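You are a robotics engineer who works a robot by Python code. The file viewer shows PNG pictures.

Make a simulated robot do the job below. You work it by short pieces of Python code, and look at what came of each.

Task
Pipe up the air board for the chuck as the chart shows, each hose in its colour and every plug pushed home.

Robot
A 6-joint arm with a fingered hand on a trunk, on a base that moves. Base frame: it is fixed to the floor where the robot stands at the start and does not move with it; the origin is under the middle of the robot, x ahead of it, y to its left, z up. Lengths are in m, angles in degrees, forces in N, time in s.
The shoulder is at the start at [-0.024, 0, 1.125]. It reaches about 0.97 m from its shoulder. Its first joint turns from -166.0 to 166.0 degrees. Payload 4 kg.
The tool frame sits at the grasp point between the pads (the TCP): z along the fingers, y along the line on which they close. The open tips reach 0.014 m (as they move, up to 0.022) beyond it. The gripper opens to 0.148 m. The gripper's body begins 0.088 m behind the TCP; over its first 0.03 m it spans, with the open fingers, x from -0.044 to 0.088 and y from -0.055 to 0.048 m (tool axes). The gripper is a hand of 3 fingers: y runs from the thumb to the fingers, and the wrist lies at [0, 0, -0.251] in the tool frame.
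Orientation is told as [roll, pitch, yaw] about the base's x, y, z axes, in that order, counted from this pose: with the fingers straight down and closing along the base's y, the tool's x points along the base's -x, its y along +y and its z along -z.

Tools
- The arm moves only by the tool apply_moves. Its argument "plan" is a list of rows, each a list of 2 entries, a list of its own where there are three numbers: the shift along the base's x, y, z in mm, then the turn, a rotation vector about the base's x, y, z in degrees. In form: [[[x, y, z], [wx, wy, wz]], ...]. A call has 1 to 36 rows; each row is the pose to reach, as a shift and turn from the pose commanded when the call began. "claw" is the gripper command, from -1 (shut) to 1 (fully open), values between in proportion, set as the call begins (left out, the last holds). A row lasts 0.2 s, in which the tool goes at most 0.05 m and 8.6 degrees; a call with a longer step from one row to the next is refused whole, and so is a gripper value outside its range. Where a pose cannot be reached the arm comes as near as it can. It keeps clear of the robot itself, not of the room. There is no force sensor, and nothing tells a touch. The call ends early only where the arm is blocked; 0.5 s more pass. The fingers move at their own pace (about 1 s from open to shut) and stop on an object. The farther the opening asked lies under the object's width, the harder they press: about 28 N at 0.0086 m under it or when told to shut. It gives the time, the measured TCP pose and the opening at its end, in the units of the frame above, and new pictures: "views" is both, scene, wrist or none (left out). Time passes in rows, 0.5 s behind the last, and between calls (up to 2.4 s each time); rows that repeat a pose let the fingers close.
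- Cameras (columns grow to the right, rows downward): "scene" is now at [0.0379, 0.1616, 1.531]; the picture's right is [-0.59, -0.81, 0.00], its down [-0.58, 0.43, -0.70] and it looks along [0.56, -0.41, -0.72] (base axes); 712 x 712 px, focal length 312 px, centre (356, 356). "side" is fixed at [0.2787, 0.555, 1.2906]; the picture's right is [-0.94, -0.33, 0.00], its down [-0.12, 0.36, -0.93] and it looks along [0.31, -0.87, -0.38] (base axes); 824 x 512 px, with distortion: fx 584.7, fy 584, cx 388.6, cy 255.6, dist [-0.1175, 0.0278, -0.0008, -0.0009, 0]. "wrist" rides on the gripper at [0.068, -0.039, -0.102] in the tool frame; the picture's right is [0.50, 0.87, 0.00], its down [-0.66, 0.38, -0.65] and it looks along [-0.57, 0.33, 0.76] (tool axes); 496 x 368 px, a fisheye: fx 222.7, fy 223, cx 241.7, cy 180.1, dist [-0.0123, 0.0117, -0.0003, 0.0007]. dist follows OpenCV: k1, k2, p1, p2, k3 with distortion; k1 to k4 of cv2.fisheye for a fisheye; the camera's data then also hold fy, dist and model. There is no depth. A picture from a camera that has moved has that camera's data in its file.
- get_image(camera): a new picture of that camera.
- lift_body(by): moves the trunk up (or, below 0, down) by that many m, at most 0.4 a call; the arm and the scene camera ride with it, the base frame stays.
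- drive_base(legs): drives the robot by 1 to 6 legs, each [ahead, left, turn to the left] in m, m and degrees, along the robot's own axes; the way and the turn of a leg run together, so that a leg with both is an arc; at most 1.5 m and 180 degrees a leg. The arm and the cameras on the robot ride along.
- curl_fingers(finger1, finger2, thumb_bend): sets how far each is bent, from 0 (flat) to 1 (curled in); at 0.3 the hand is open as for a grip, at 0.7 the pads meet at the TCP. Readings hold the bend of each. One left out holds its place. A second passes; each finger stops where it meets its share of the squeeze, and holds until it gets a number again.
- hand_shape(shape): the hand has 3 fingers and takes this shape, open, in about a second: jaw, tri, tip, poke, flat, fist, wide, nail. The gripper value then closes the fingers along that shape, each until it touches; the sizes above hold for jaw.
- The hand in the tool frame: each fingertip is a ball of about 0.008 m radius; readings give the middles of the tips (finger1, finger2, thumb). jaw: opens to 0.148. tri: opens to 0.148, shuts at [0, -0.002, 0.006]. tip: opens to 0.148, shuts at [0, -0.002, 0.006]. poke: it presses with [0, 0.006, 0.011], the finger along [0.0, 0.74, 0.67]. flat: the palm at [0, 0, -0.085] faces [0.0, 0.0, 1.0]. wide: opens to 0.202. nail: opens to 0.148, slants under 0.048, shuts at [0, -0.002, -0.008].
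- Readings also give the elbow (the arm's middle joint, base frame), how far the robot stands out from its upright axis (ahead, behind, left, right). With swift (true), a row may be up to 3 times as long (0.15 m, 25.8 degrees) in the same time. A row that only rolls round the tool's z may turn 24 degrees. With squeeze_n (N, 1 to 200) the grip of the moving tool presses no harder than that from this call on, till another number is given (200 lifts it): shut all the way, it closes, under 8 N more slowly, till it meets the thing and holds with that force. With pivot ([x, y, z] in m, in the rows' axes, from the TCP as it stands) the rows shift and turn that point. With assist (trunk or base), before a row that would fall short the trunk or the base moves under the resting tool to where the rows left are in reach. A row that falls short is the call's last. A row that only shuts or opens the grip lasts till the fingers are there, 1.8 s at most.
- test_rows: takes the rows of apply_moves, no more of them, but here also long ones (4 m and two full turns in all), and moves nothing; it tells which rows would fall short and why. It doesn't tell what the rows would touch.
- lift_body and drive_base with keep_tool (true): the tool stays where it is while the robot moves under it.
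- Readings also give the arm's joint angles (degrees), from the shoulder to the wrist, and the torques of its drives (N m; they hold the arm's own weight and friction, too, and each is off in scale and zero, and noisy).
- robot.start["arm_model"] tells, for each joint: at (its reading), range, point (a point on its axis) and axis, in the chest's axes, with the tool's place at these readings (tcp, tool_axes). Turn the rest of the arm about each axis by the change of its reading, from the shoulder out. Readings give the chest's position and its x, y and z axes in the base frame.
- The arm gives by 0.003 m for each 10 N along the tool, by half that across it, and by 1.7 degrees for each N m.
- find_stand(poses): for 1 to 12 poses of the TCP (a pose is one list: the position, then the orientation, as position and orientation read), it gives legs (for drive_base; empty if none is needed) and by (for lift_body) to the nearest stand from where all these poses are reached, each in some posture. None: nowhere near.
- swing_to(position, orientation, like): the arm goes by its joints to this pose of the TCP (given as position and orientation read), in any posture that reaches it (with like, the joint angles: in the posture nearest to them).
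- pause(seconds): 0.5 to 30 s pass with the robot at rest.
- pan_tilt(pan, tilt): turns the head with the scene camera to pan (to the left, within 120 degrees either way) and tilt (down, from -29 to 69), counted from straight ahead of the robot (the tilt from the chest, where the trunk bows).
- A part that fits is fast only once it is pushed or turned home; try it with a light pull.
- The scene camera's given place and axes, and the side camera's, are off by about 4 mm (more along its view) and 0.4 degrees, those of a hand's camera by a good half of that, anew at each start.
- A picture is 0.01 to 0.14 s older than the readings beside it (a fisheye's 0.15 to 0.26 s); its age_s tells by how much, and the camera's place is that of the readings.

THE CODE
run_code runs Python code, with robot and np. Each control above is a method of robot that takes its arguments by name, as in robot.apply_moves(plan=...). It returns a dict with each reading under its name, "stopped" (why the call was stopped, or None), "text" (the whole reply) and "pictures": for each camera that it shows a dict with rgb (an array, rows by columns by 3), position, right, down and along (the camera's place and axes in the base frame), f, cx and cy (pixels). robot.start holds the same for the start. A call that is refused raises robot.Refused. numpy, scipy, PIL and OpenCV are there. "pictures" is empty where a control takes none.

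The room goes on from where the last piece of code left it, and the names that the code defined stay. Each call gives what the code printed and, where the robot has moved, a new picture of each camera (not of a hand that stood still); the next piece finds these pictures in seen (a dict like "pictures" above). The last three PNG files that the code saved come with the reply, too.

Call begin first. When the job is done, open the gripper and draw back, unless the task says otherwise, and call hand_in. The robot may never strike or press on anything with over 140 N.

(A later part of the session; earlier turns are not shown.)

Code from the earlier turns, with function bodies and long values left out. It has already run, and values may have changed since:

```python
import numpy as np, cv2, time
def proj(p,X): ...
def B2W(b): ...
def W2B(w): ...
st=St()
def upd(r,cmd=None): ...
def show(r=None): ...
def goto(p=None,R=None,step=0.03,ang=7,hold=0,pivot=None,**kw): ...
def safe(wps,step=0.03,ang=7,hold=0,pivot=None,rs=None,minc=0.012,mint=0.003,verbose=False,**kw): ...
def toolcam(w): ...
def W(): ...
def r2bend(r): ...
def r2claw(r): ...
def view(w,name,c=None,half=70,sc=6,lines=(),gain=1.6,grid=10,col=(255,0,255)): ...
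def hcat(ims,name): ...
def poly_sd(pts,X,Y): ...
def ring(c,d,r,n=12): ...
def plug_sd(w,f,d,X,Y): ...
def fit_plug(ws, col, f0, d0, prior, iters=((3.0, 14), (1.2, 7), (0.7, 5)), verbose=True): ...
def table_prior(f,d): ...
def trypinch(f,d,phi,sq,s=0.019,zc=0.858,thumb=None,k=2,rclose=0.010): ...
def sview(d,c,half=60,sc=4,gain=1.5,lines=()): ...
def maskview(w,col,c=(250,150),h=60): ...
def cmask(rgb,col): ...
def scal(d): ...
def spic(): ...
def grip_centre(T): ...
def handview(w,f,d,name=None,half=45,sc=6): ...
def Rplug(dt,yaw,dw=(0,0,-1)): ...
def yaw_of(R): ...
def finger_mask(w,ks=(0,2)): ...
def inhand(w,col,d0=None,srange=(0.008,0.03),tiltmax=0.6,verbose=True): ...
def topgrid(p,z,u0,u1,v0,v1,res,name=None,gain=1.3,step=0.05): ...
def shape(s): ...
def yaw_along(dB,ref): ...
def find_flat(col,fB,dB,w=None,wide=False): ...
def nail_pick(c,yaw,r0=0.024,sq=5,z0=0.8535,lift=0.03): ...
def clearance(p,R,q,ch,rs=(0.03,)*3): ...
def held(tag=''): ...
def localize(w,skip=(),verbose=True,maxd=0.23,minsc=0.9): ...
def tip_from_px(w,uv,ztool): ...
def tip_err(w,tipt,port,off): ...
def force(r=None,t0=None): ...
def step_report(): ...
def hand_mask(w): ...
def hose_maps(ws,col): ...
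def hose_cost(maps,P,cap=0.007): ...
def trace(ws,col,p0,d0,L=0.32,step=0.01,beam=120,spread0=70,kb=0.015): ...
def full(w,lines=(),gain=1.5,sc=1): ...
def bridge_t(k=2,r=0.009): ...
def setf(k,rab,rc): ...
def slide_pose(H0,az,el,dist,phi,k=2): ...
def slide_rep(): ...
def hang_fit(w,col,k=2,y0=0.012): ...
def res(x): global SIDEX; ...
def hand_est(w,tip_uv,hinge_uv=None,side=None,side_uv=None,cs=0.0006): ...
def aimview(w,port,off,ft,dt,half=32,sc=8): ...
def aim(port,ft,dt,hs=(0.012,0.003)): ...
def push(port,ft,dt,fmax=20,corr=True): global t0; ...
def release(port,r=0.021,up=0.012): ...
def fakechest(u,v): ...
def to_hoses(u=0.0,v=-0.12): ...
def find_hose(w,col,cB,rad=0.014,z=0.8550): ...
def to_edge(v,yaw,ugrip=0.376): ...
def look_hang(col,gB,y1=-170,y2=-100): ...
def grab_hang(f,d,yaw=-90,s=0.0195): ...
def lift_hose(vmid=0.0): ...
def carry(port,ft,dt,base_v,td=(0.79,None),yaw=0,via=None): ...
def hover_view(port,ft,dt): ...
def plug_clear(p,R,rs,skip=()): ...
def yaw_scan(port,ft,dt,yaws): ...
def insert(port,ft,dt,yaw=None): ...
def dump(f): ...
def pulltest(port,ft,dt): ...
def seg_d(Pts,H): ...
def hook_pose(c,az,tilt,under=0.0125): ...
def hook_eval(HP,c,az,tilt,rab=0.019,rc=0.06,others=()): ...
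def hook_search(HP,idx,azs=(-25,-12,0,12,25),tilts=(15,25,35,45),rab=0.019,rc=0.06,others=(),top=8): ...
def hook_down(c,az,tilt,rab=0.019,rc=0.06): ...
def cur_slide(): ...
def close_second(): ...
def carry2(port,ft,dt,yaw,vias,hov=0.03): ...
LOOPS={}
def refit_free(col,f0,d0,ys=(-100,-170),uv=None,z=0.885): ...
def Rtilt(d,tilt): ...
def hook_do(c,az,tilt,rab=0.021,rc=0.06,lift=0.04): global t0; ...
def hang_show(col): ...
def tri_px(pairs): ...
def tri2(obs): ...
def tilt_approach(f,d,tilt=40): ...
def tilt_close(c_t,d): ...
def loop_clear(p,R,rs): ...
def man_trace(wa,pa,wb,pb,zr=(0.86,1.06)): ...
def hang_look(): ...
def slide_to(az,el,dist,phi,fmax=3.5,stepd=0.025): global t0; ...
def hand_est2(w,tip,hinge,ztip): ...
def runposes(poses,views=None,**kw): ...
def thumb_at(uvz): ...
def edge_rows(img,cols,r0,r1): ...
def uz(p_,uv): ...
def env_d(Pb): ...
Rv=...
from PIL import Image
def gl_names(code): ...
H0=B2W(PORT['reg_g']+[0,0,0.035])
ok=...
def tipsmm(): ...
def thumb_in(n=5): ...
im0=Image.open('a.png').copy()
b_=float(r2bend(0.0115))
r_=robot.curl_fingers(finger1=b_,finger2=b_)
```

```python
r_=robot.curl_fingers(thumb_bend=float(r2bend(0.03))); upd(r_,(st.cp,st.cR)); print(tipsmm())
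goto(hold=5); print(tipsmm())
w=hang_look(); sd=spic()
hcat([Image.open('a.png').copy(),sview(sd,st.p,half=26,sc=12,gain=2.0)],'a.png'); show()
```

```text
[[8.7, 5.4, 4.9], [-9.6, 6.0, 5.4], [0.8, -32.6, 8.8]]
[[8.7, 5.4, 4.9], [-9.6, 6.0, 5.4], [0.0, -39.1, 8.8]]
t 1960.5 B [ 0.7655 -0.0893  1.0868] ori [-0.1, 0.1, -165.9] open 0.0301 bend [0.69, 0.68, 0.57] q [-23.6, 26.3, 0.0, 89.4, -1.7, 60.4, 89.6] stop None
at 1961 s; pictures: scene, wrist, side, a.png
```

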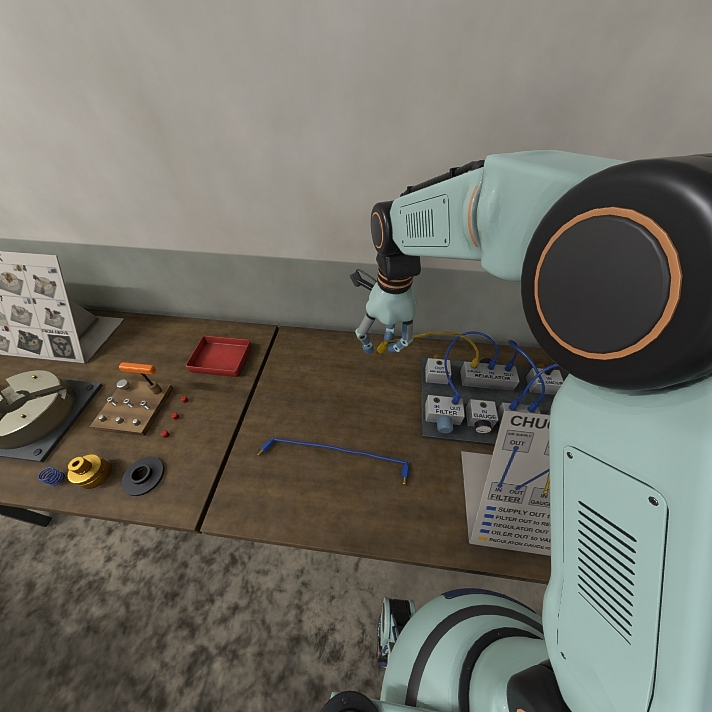

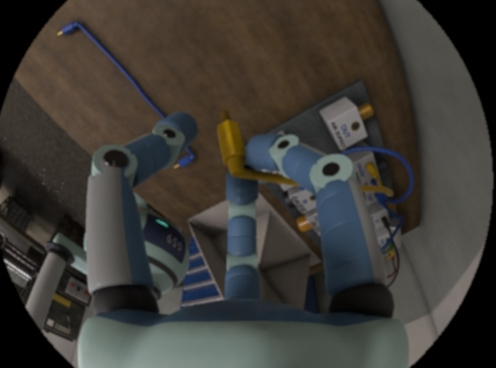

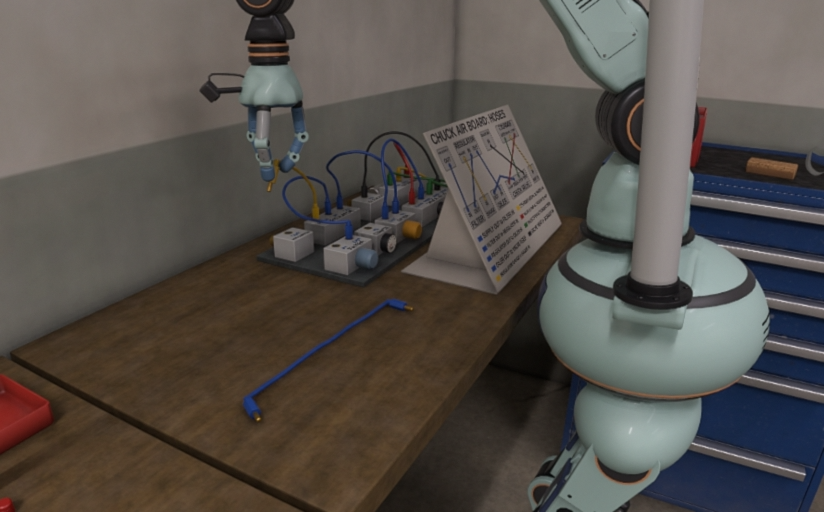

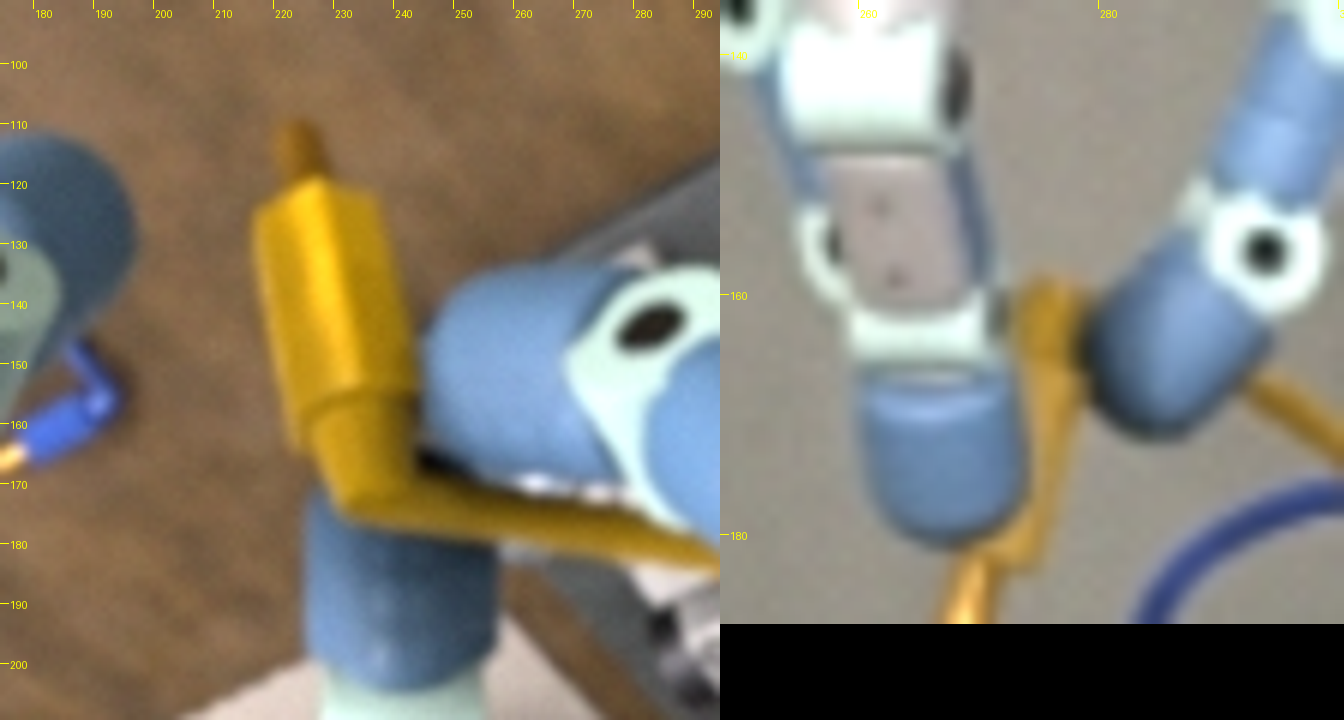

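```python
sview(sd,st.p+[0,0,-0.01],half=22,sc=16,gain=2.0).save('b.png')
X_,e_=tri2([(w,(224.0,111.5)),(sd,(268.6,190.5))]); print(e_, (w['tR'].T@(X_-w['tp']))*1000)
X_,e_=tri2([(w,(235.0,171.0)),(sd,(276.0,160.5))]); print(e_, (w['tR'].T@(X_-w['tp']))*1000)
tc=toolcam(w)
for P_ in ([0,0,-0.012],[0,-0.005,-0.011],[0,-0.005,0.039],[0,-0.008,-0.011],[0,-0.008,0.039]): print(P_,proj(tc,np.array(P_)))
```

```text
[[-0.0, 0.4], [-0.2, 0.1]] [  8.8426 -19.2759  38.3759]
[[-0.0, 0.4], [-0.1, 0.1]] [-1.6784 -3.7003 -5.3497]
[0, 0, -0.012] [242.2723 179.7396]
[0, -0.005, -0.011] [234.1521 174.9649]
[0, -0.005, 0.039] [235.9174 130.3177]
[0, -0.008, -0.011] [229.1866 172.7864]
[0, -0.008, 0.039] [232.2401 128.495 ]
at 1961 s; pictures: b.png
```

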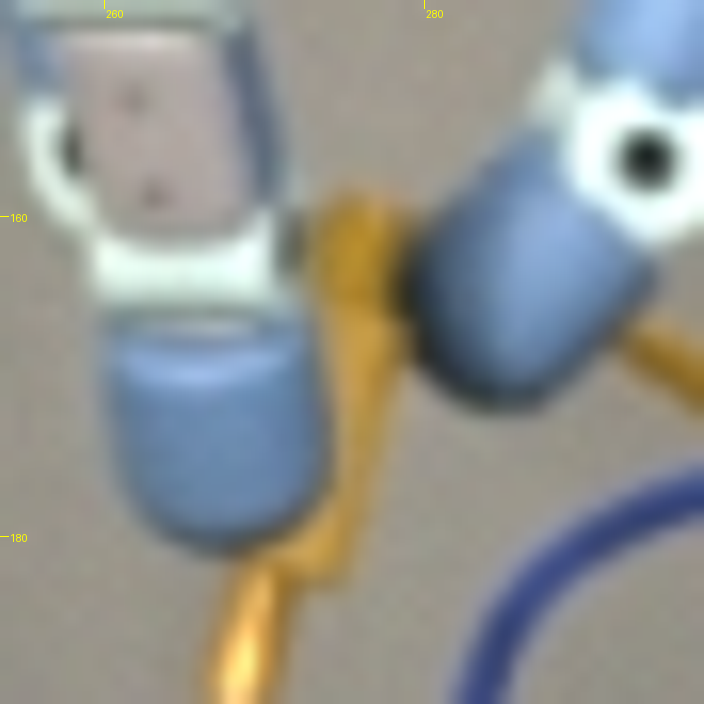

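```python
p_,R_=slide_pose(H0,114,28,0.288,0); goto(p_,R_,step=0.004,hold=1)
r_=robot.curl_fingers(finger1=0.712,finger2=0.712); upd(r_,(st.cp,st.cR)); print(tipsmm())
goto(hold=5); print(tipsmm())
w=hang_look(); sd=spic()
hcat([Image.open('a.png').copy(),sview(sd,st.p+[0,0,-0.01],half=22,sc=16,gain=2.0)],'a.png'); show()
```

```text
[[7.2, 3.5, 6.4], [-8.2, 4.1, 5.9], [0.0, -39.1, 8.8]]
[[7.2, 3.5, 6.4], [-8.2, 4.1, 5.9], [0.0, -39.1, 8.8]]
t 1963.8 B [ 0.7681 -0.094   1.0832] ori [-0.1, 0.1, -165.9] open 0.0282 bend [0.7, 0.7, 0.57] q [-23.0, 26.4, 0.0, 89.7, -1.7, 60.1, 89.0] stop None
at 1964 s; pictures: scene, wrist, side, a.png
```

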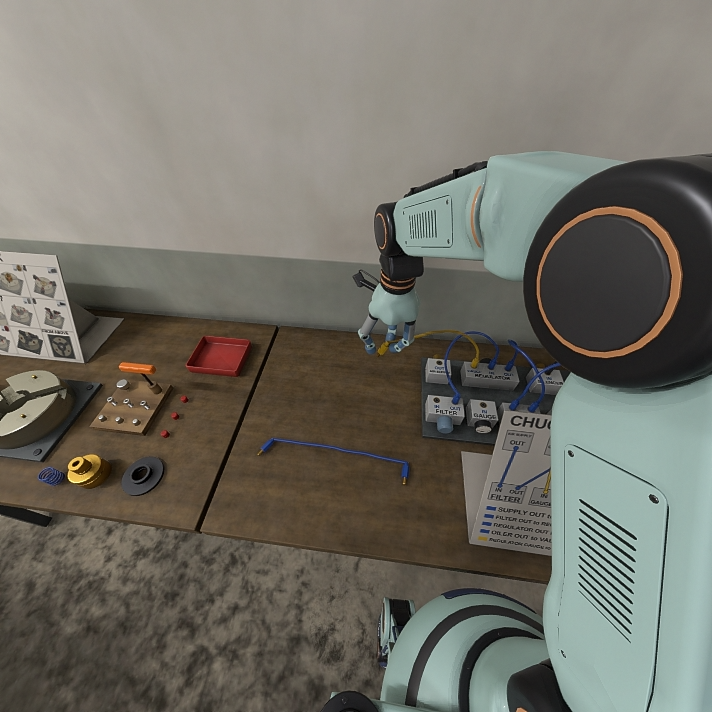

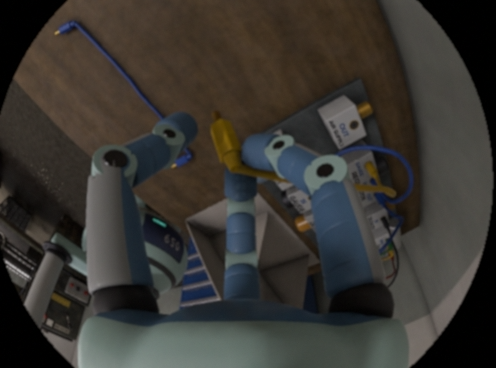

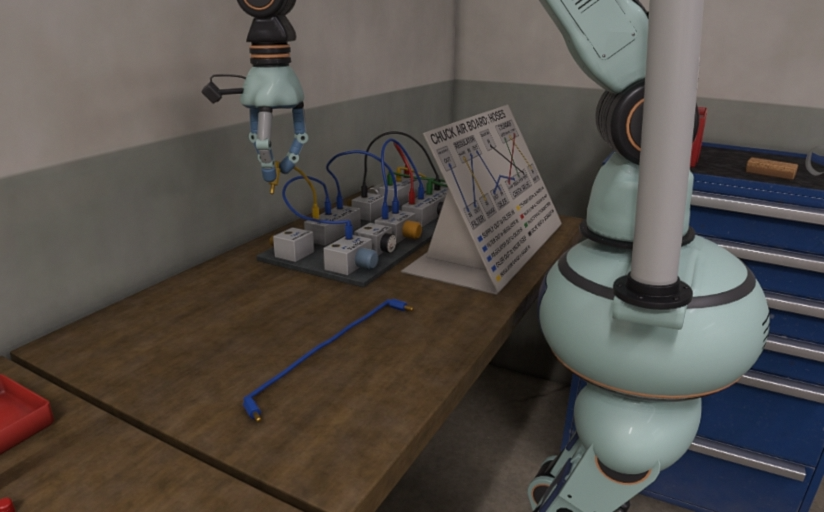

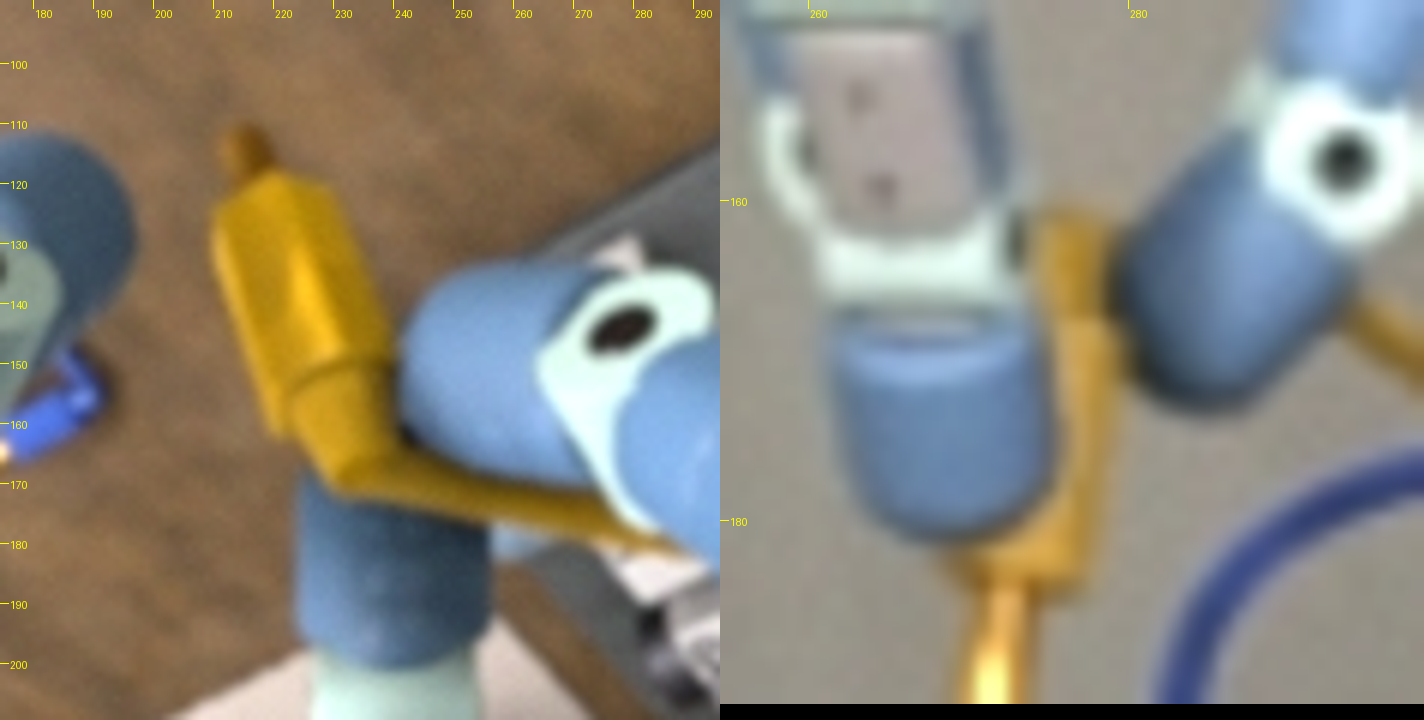

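```python
b_=float(r2bend(0.011))
r_=robot.curl_fingers(finger1=b_,finger2=b_,thumb_bend=float(r2bend(0.044))); upd(r_,(st.cp,st.cR)); print(tipsmm())
ok=slide_to(114,24,0.27,20,fmax=5)
ok=slide_to(114,18,0.23,35,fmax=5)
goto(hold=3); print(tipsmm())
w=hang_look(); sd=spic()
hcat([Image.open('a.png').copy(),sview(sd,st.p+[0,0,-0.01],half=50,sc=7,gain=2.0)],'a.png'); show()
```

```text
[[9.9, 5.2, 6.2], [-9.9, 5.9, 6.0], [0.2, -45.1, 5.8]]
d 0.276 dF [ 0.4 -0.3 -0.1] | d 0.267 dF [ 0.7 -0.3 -1. ] | 
d 0.248 dF [-0.  -0.2 -0. ] | d 0.229 dF [ 0.2  0.  -1. ] | 
[[9.9, 5.2, 6.2], [-10.9, 5.7, 6.1], [0.2, -45.1, 5.8]]
t 1970.2 B [ 0.7835 -0.1279  1.0206] ori [-34.8, 0.1, -166.1] open 0.037 bend [0.68, 0.68, 0.5] q [-4.2, 39.2, 0.0, 86.0, 34.8, 68.4, 51.5] stop None
at 1970 s; pictures: scene, wrist, side, a.png
```

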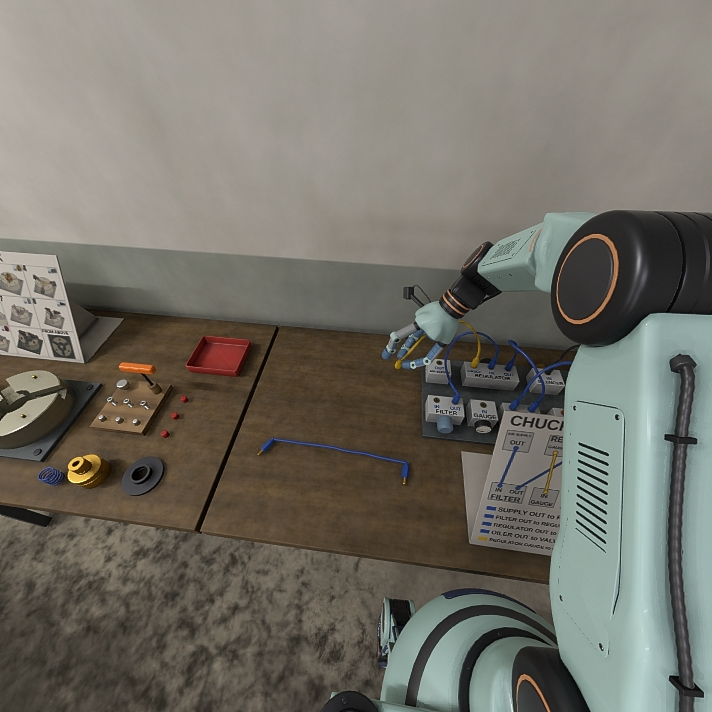

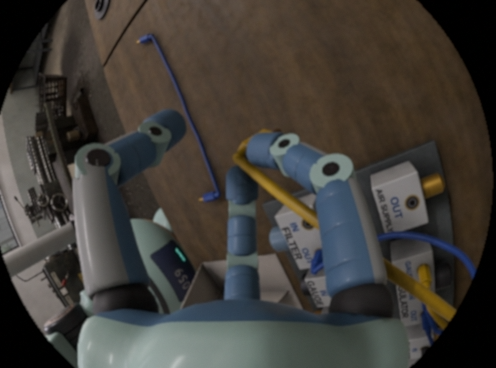

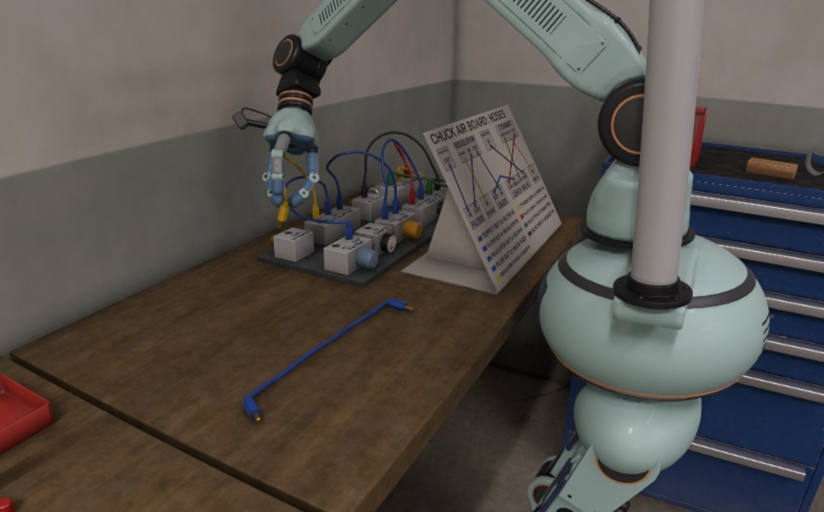

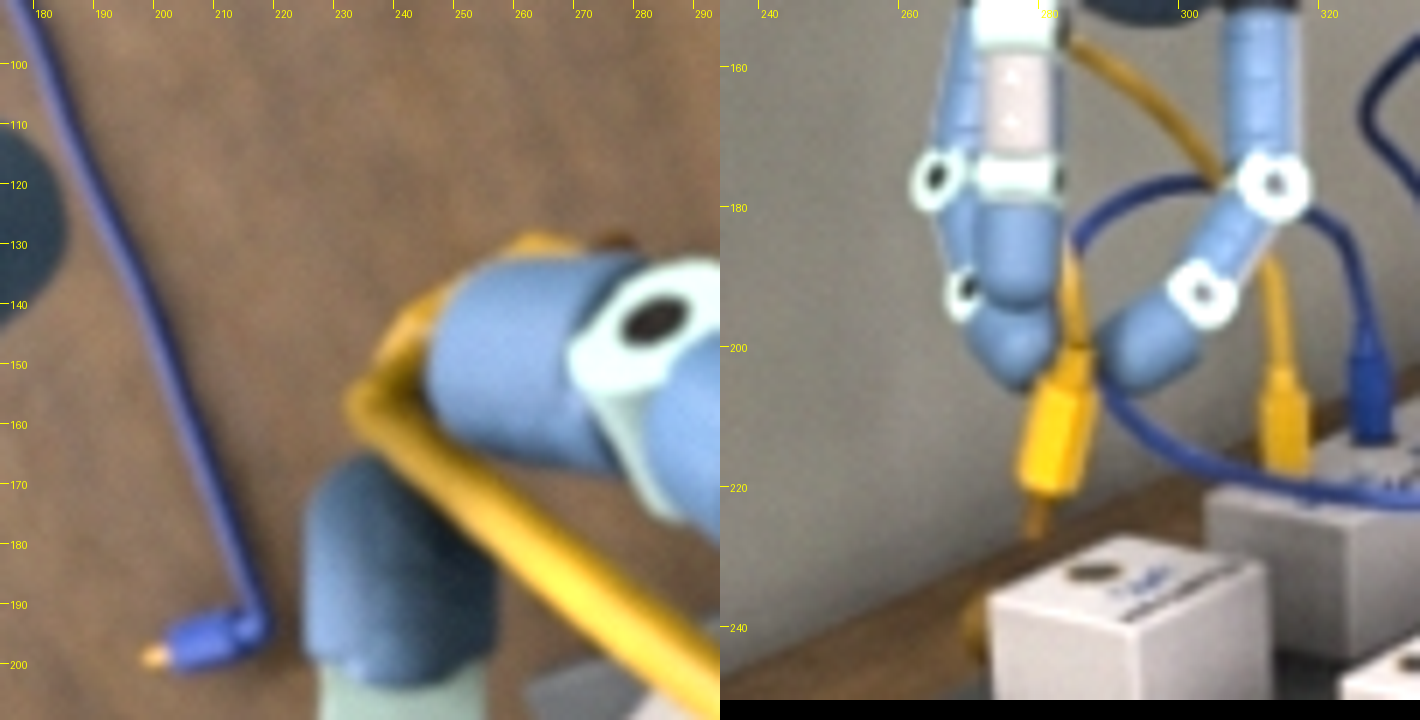

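```python
p_,R_=slide_pose(H0,108,-3,0.235,25)
safe([(p_,R_)],step=0.01,hold=1)
goto(claw=r2claw(0.035),hold=4)
safe([(B2W([0.79,-0.13,1.08]),Rv(-160))],step=0.015,rs=(0.035,)*3)
safe([(B2W([0.83,-0.22,1.11]),Rv(-180))],claw=0.6,hold=3,rs=(0.07,)*3); wb=W()
safe([(B2W([0.83,-0.22,1.11]),Rv(-60))],hold=3,rs=(0.07,)*3); wa=W()
sd=spic()
g_=B2W([0.84,-0.22,0.95])
hcat([view(wa,None,c=proj(wa,g_),half=95,sc=4,gain=1.8),view(wb,None,c=proj(wb,g_),half=95,sc=4,gain=1.8)],'a.png')
sview(sd,g_,half=70,sc=6).save('b.png')
```

```text
at 1983 s; pictures: scene, wrist, side, a.png, b.png
```

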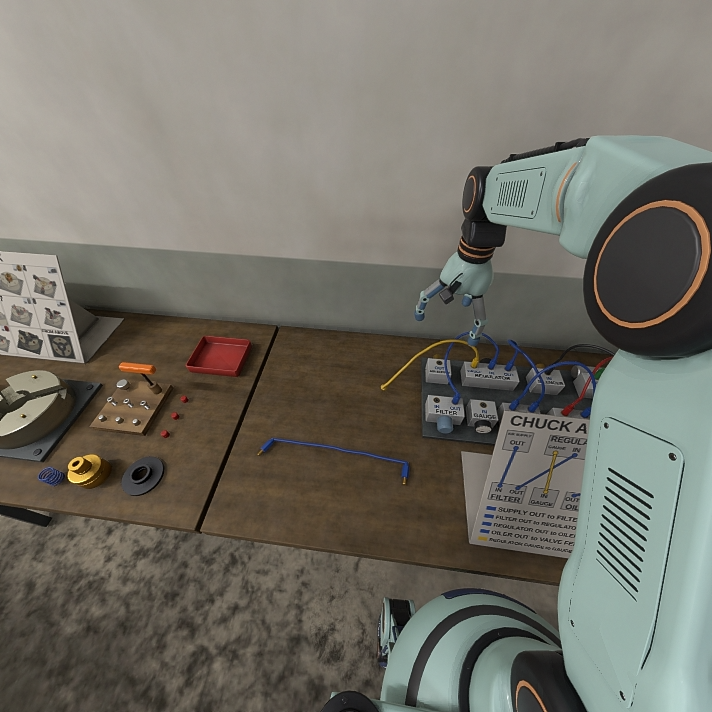

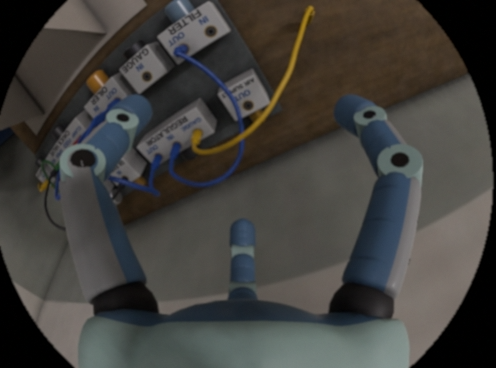

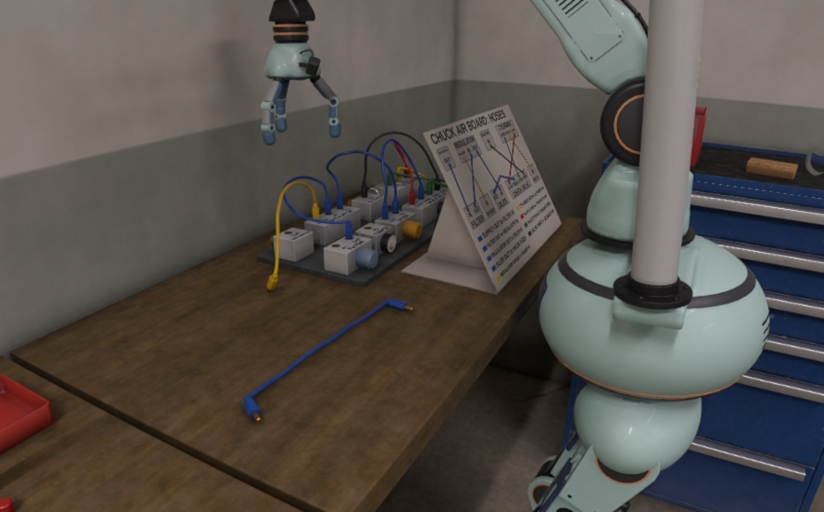

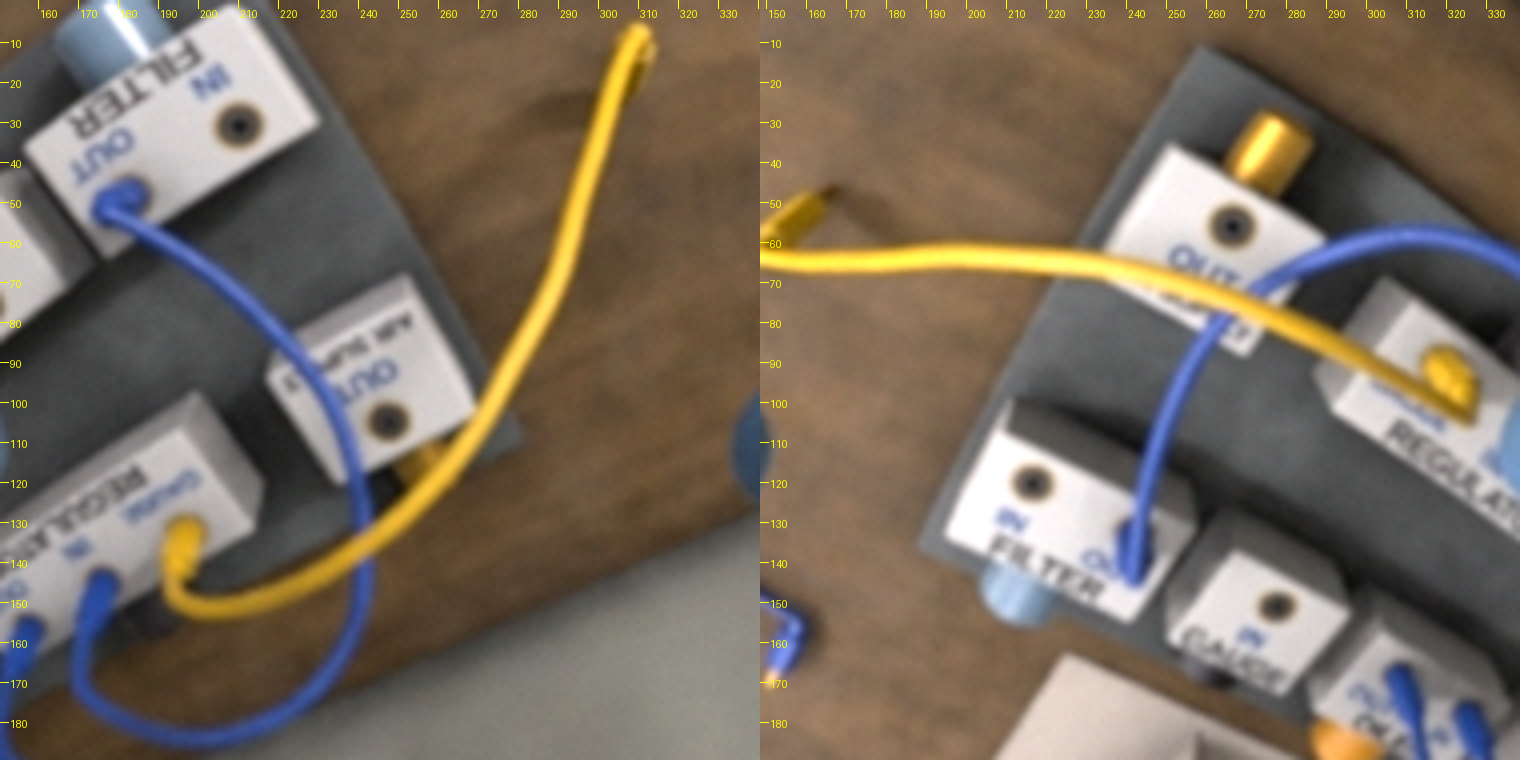

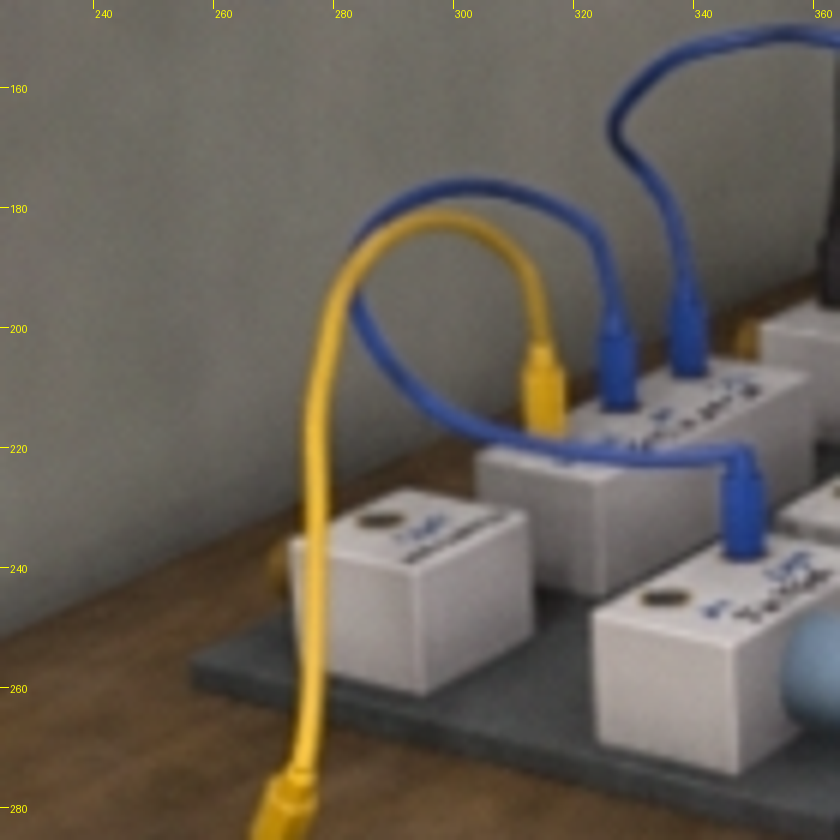

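```python
pa_=[(203,151.5),(215,149.5),(230,144),(245,133.5),(258,122),(270,106),(281,86),(290,67),(295,48),(302,24),(309,8)]
HPa=man_trace(wa,pa_,wb,[(326,103),(310,96),(295,86.5),(280,79),(265,73),(250,69),(235,66.5),(215,64),(195,63),(175,65),(160,65),(148,64)],zr=(0.87,1.03))
HP=np.vstack([H0,HPa])
for i in (4,5,6,7):
    dB=W2B(HP[i+1]-HP[i-1]); az_=np.degrees(np.arctan2(dB[1],dB[0]))
    print(i,np.round(W2B(HP[i]),3),round(az_),{k_:round(float(v_),4) for k_,v_ in hook_eval(HP,HP[i],az_,25,0.024,0.055,others=[LOOPS['blueD']]).items()})
```

```text
[ 0.8708 -0.3     0.9825] 0.03
[ 0.8697 -0.2796  0.9955] 0.04
[ 0.8697 -0.2588  1.0005] 0.01
[ 0.8669 -0.238   0.9995] 0.03
[ 0.8624 -0.2195  0.9975] 0.12
[ 0.8546 -0.2004  0.991 ] 0.11
[ 0.844  -0.1799  0.9785] 0.01
[ 0.8325 -0.1606  0.9655] 0.0
[ 0.8186 -0.1433  0.948 ] 0.09
[ 0.7993 -0.1161  0.9185] 0.06
[ 0.7849 -0.0912  0.895 ] 0.01
4 [ 0.867 -0.238  0.999] 100 {'blk': 0.0695, 'chart': 0.2138, 'plug': 0.0757, 'hose': 0.0095, 'oth': 0.0161}
5 [ 0.862 -0.219  0.997] 108 {'blk': 0.0675, 'chart': 0.218, 'plug': 0.0843, 'hose': 0.0094, 'oth': 0.0205}
6 [ 0.855 -0.2    0.991] 115 {'blk': 0.061, 'chart': 0.2202, 'plug': 0.082, 'hose': 0.0098, 'oth': 0.0228}
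7 [ 0.844 -0.18   0.978] 119 {'blk': 0.049, 'chart': 0.2202, 'plug': 0.079, 'hose': 0.0101, 'oth': 0.0247}
at 1983 s; pictures: none, as the robot has not moved
```

```python
safe([(B2W([0.85,-0.22,1.10]),Rv(-140))],rs=(0.07,)*3,claw=0.2)
hook_do(HP[5],106,25,rab=0.024,rc=0.055,lift=0.012); print(cur_slide())
im0=Image.open('a.png').copy()
setf(2,None,0.044)
ok=slide_to(106,26,0.18,35,fmax=4,stepd=0.018)
if ok: ok=slide_to(108,27,0.24,35,fmax=4,stepd=0.018)
if ok:
    setf(2,None,0.04)
    ok=slide_to(110,28,0.275,15,fmax=4,stepd=0.018)
if ok: ok=slide_to(110,29,0.288,15,fmax=4.5)
if ok: ok=slide_to(110,29,0.293,0,fmax=4.5)
goto(hold=4)
w=hang_look(); hcat([im0,Image.open('a.png').copy()],'a.png'); show(); print(cur_slide(),tipsmm())
```

```text
[-0.0681  0.112   0.2186]
[ 0.4052 -0.1215  0.0012] [[6.9, 3.9, 6.1], [-6.8, 2.9, 5.1], [-0.5, -56.6, 5.2]]
(np.float64(95.67486200430396), np.float64(27.305123400162426), np.float64(0.12188308903182439))
d 0.134 dF [ 0.5 -2.3 -0.8] | d 0.148 dF [ 0.1 -0.5  0.6] | d 0.163 dF [ 0.3  1.  -1. ] | d 0.178 dF [0.  0.6 0.4] | 
d 0.194 dF [-0.4 -0.5  0.6] | d 0.211 dF [ 0.3 -0.1 -0.2] | d 0.225 dF [-0.   0.   0.1] | d 0.239 dF [-0.1  0.7  0. ] | 
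d 0.255 dF [-0.2 -0.4  0.6] | d 0.275 dF [-0.5 -1.2  0.1] | 
d 0.285 dF [ 0.6 -1.1 -0.8] | 
d 0.289 dF [-1.   0.8  1.2] | d 0.291 dF [-1.7  2.9  1.2] | 
t 2010.3 B [ 0.7823 -0.0854  1.0897] ori [-0.1, 0.1, -170.0] open 0.0311 bend [0.7, 0.7, 0.51] q [-23.3, 28.7, 0.0, 84.7, -1.7, 62.9, 93.3] stop None
(np.float64(110.0), np.float64(28.99999999999999), np.float64(0.293)) [[7.6, 5.0, 5.7], [-7.4, 2.9, 5.0], [0.0, -41.9, 5.2]]
at 2010 s; pictures: scene, wrist, side, a.png
```

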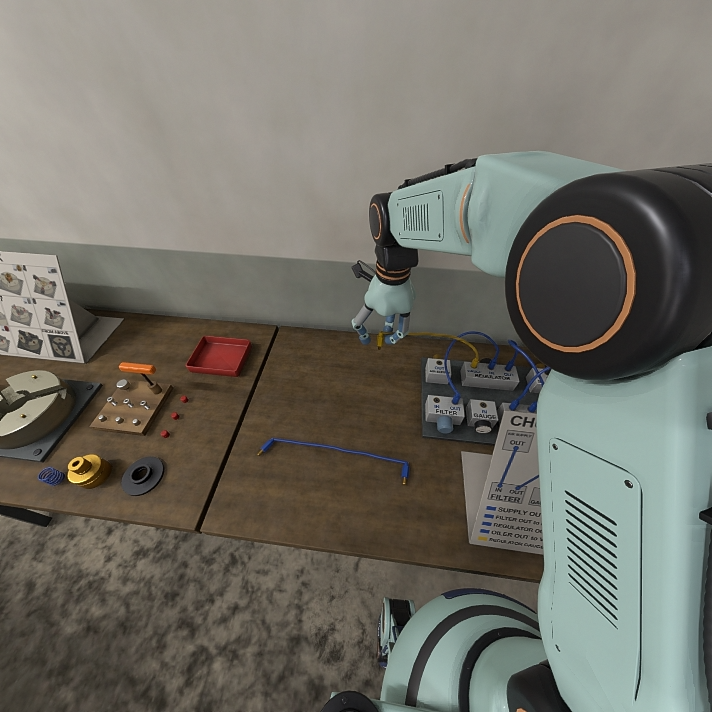

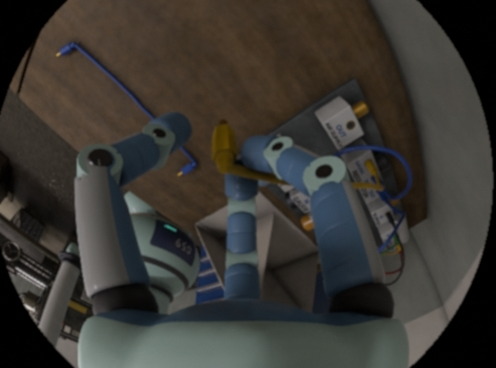

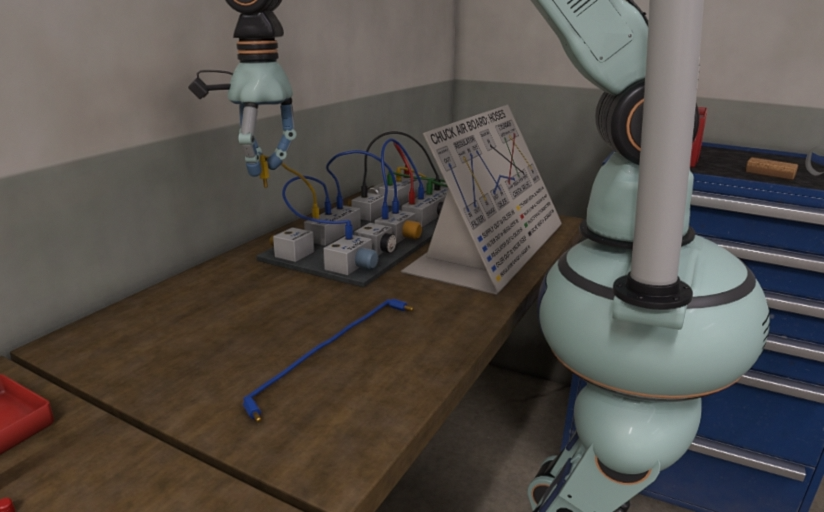

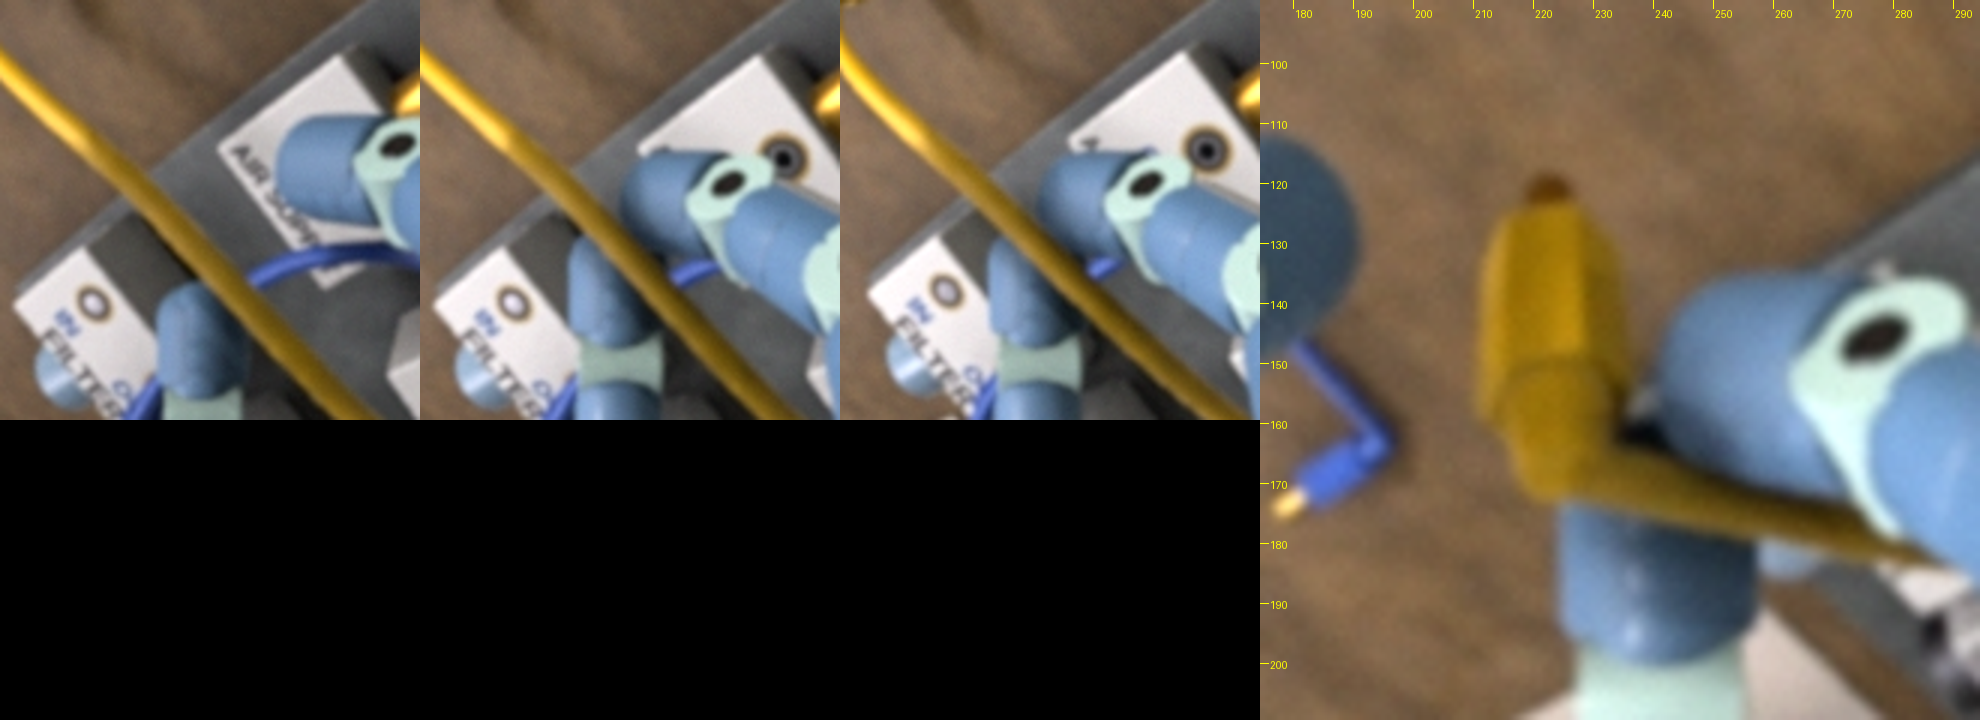

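```python
ok=slide_to(110,29,0.2958,0,fmax=4.5)
goto(hold=5)
w=hang_look(); im0=Image.open('a.png').copy()
thumb_in()
w=hang_look(); sd=spic()
hcat([im0.resize((540,540)),Image.open('a.png').copy(),sview(sd,st.p+[0,0,-0.01],half=22,sc=14,gain=2.0)],'a.png'); show()
```

```text
d 0.296 dF [-0.4 -0.1  0.3] | 
[[7.6, 5.0, 5.7], [-7.4, 2.9, 5.0], [0.2, -34.0, 9.1]]
[[7.6, 5.0, 5.7], [-6.7, 4.4, 5.0], [-0.2, -22.9, 9.8]]
t 2017.1 B [ 0.782  -0.081   1.0918] ori [-0.1, 0.1, -170.0] open 0.0113 bend [0.7, 0.71, 0.67] q [-23.5, 28.8, 0.0, 84.4, -1.7, 63.2, 93.6] stop None
at 2017 s; pictures: scene, wrist, side, a.png
```

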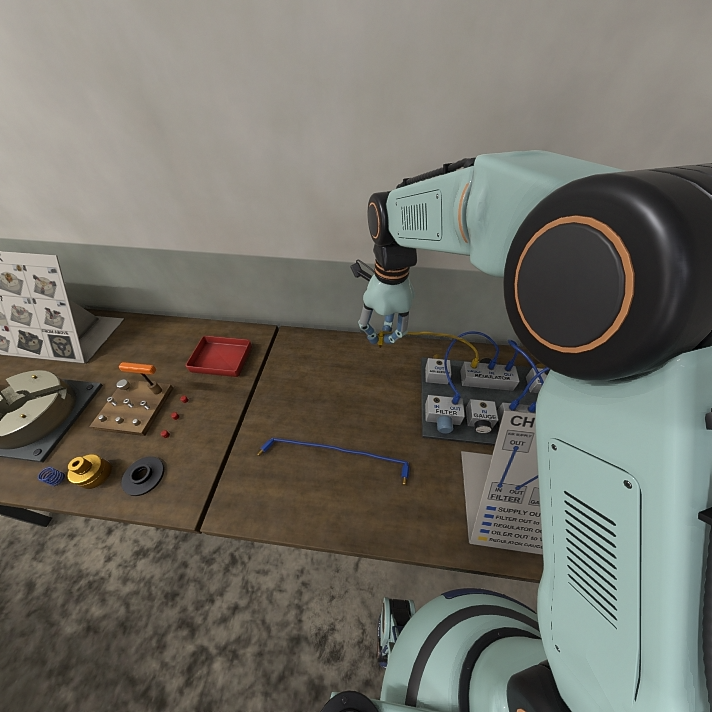

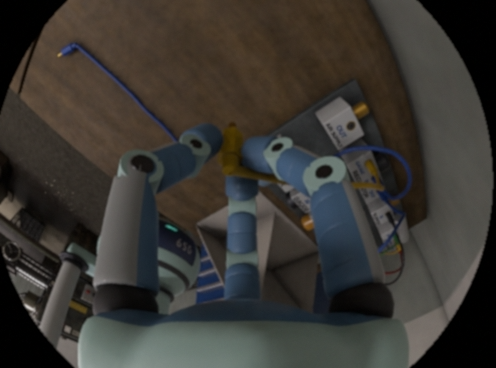

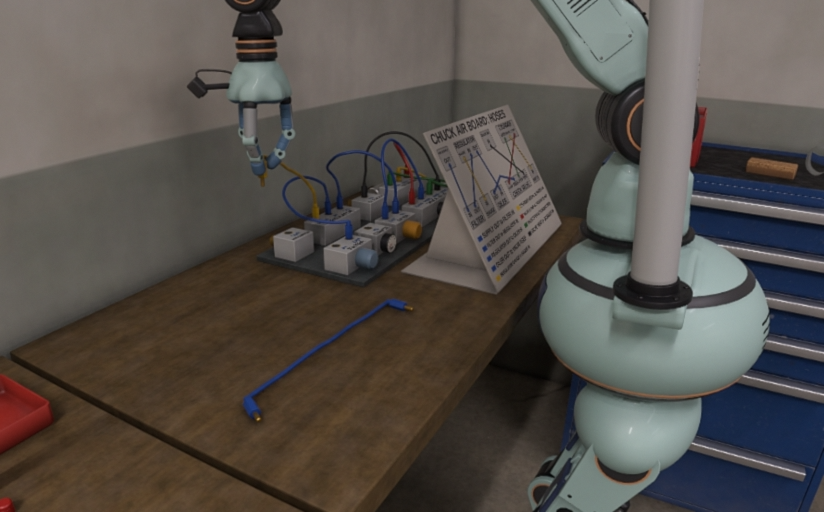

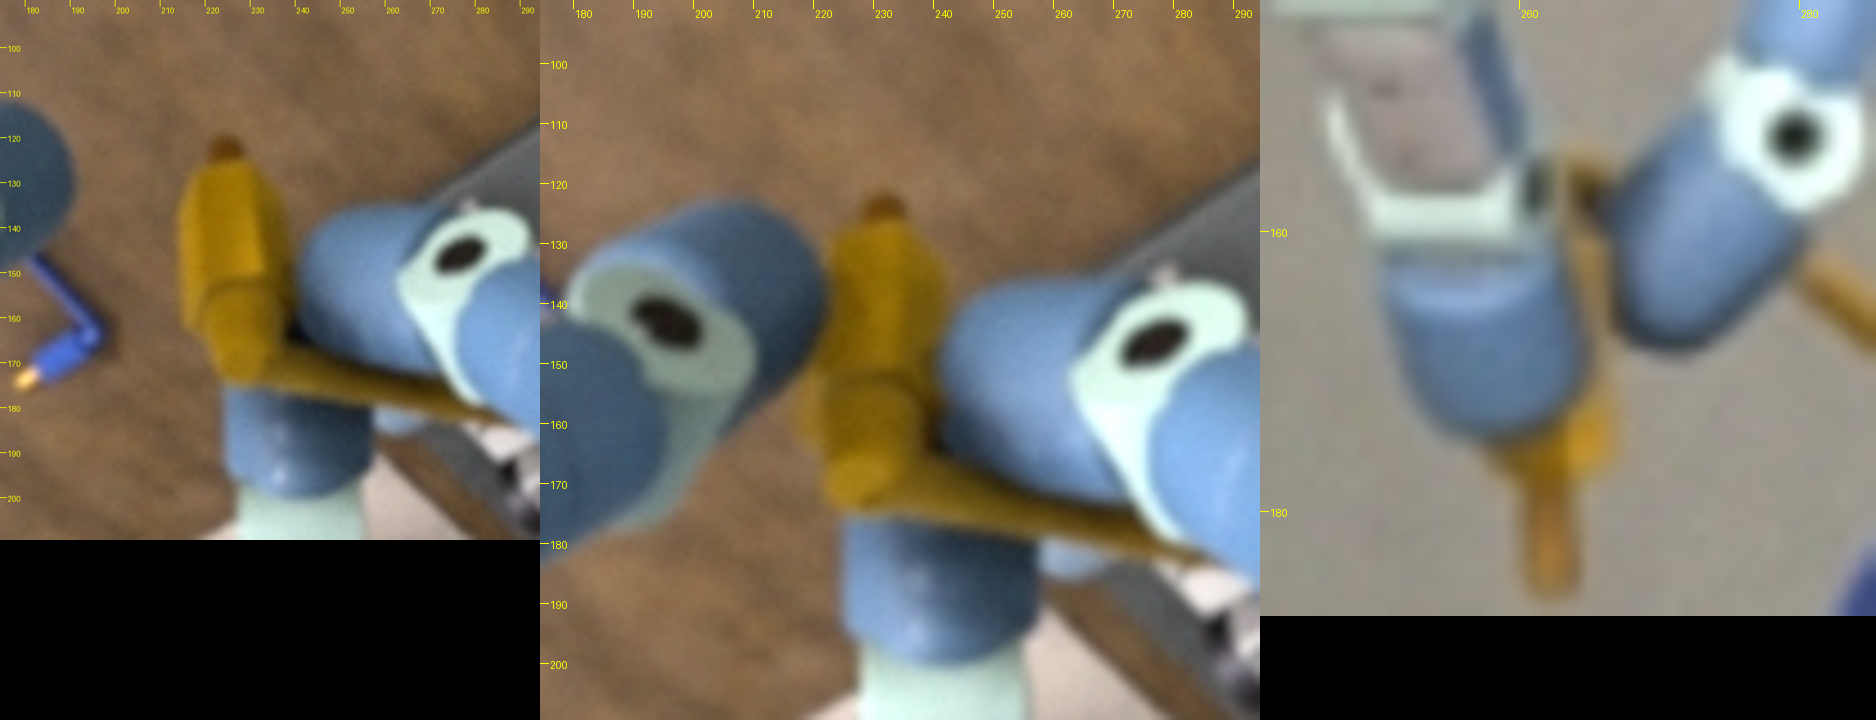

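```python
goto(squeeze_n=22,hold=1); print(tipsmm())
r_=robot.curl_fingers(thumb_bend=0.76); upd(r_,(st.cp,st.cR)); print(tipsmm(),st.r['opening'])
goto(hold=3); print(tipsmm(),st.r['opening'])
az_,el_,d_=cur_slide(); p_,R_=slide_pose(H0,az_,el_,d_-0.017,0); goto(p_,R_,step=0.006,hold=2); held(); print(tipsmm())
w=W(); sd=spic()
hcat([view(toolcam(w),None,c=(240,150),half=45,sc=8,gain=2.0,grid=5),sview(sd,st.p+[0,0,-0.01],half=22,sc=16,gain=2.0)],'a.png'); show()
```

```text
[[3.7, 2.8, 5.0], [-7.3, 2.2, 3.4], [0.2, -22.6, 10.4]]
[[13.5, 7.1, 7.4], [-4.9, 1.4, 5.2], [-0.6, -9.4, 5.6]] 0.0058
[[12.8, 6.6, 7.4], [-4.9, -0.2, 5.5], [0.1, -10.1, 5.2]] 0.0058
held  c [ 5.7 -1.2  6. ] rad 10.7 open 0.0058
[[12.8, 6.6, 7.4], [-4.9, -0.2, 5.5], [0.1, -10.1, 5.2]]
t 2021.1 B [ 0.7874 -0.0964  1.0832] ori [-0.1, 0.1, -170.0] open 0.0058 bend [0.66, 0.71, 0.68] q [-22.0, 29.2, 0.0, 85.0, -1.6, 62.2, 92.0] stop None
at 2021 s; pictures: scene, wrist, side, a.png
```

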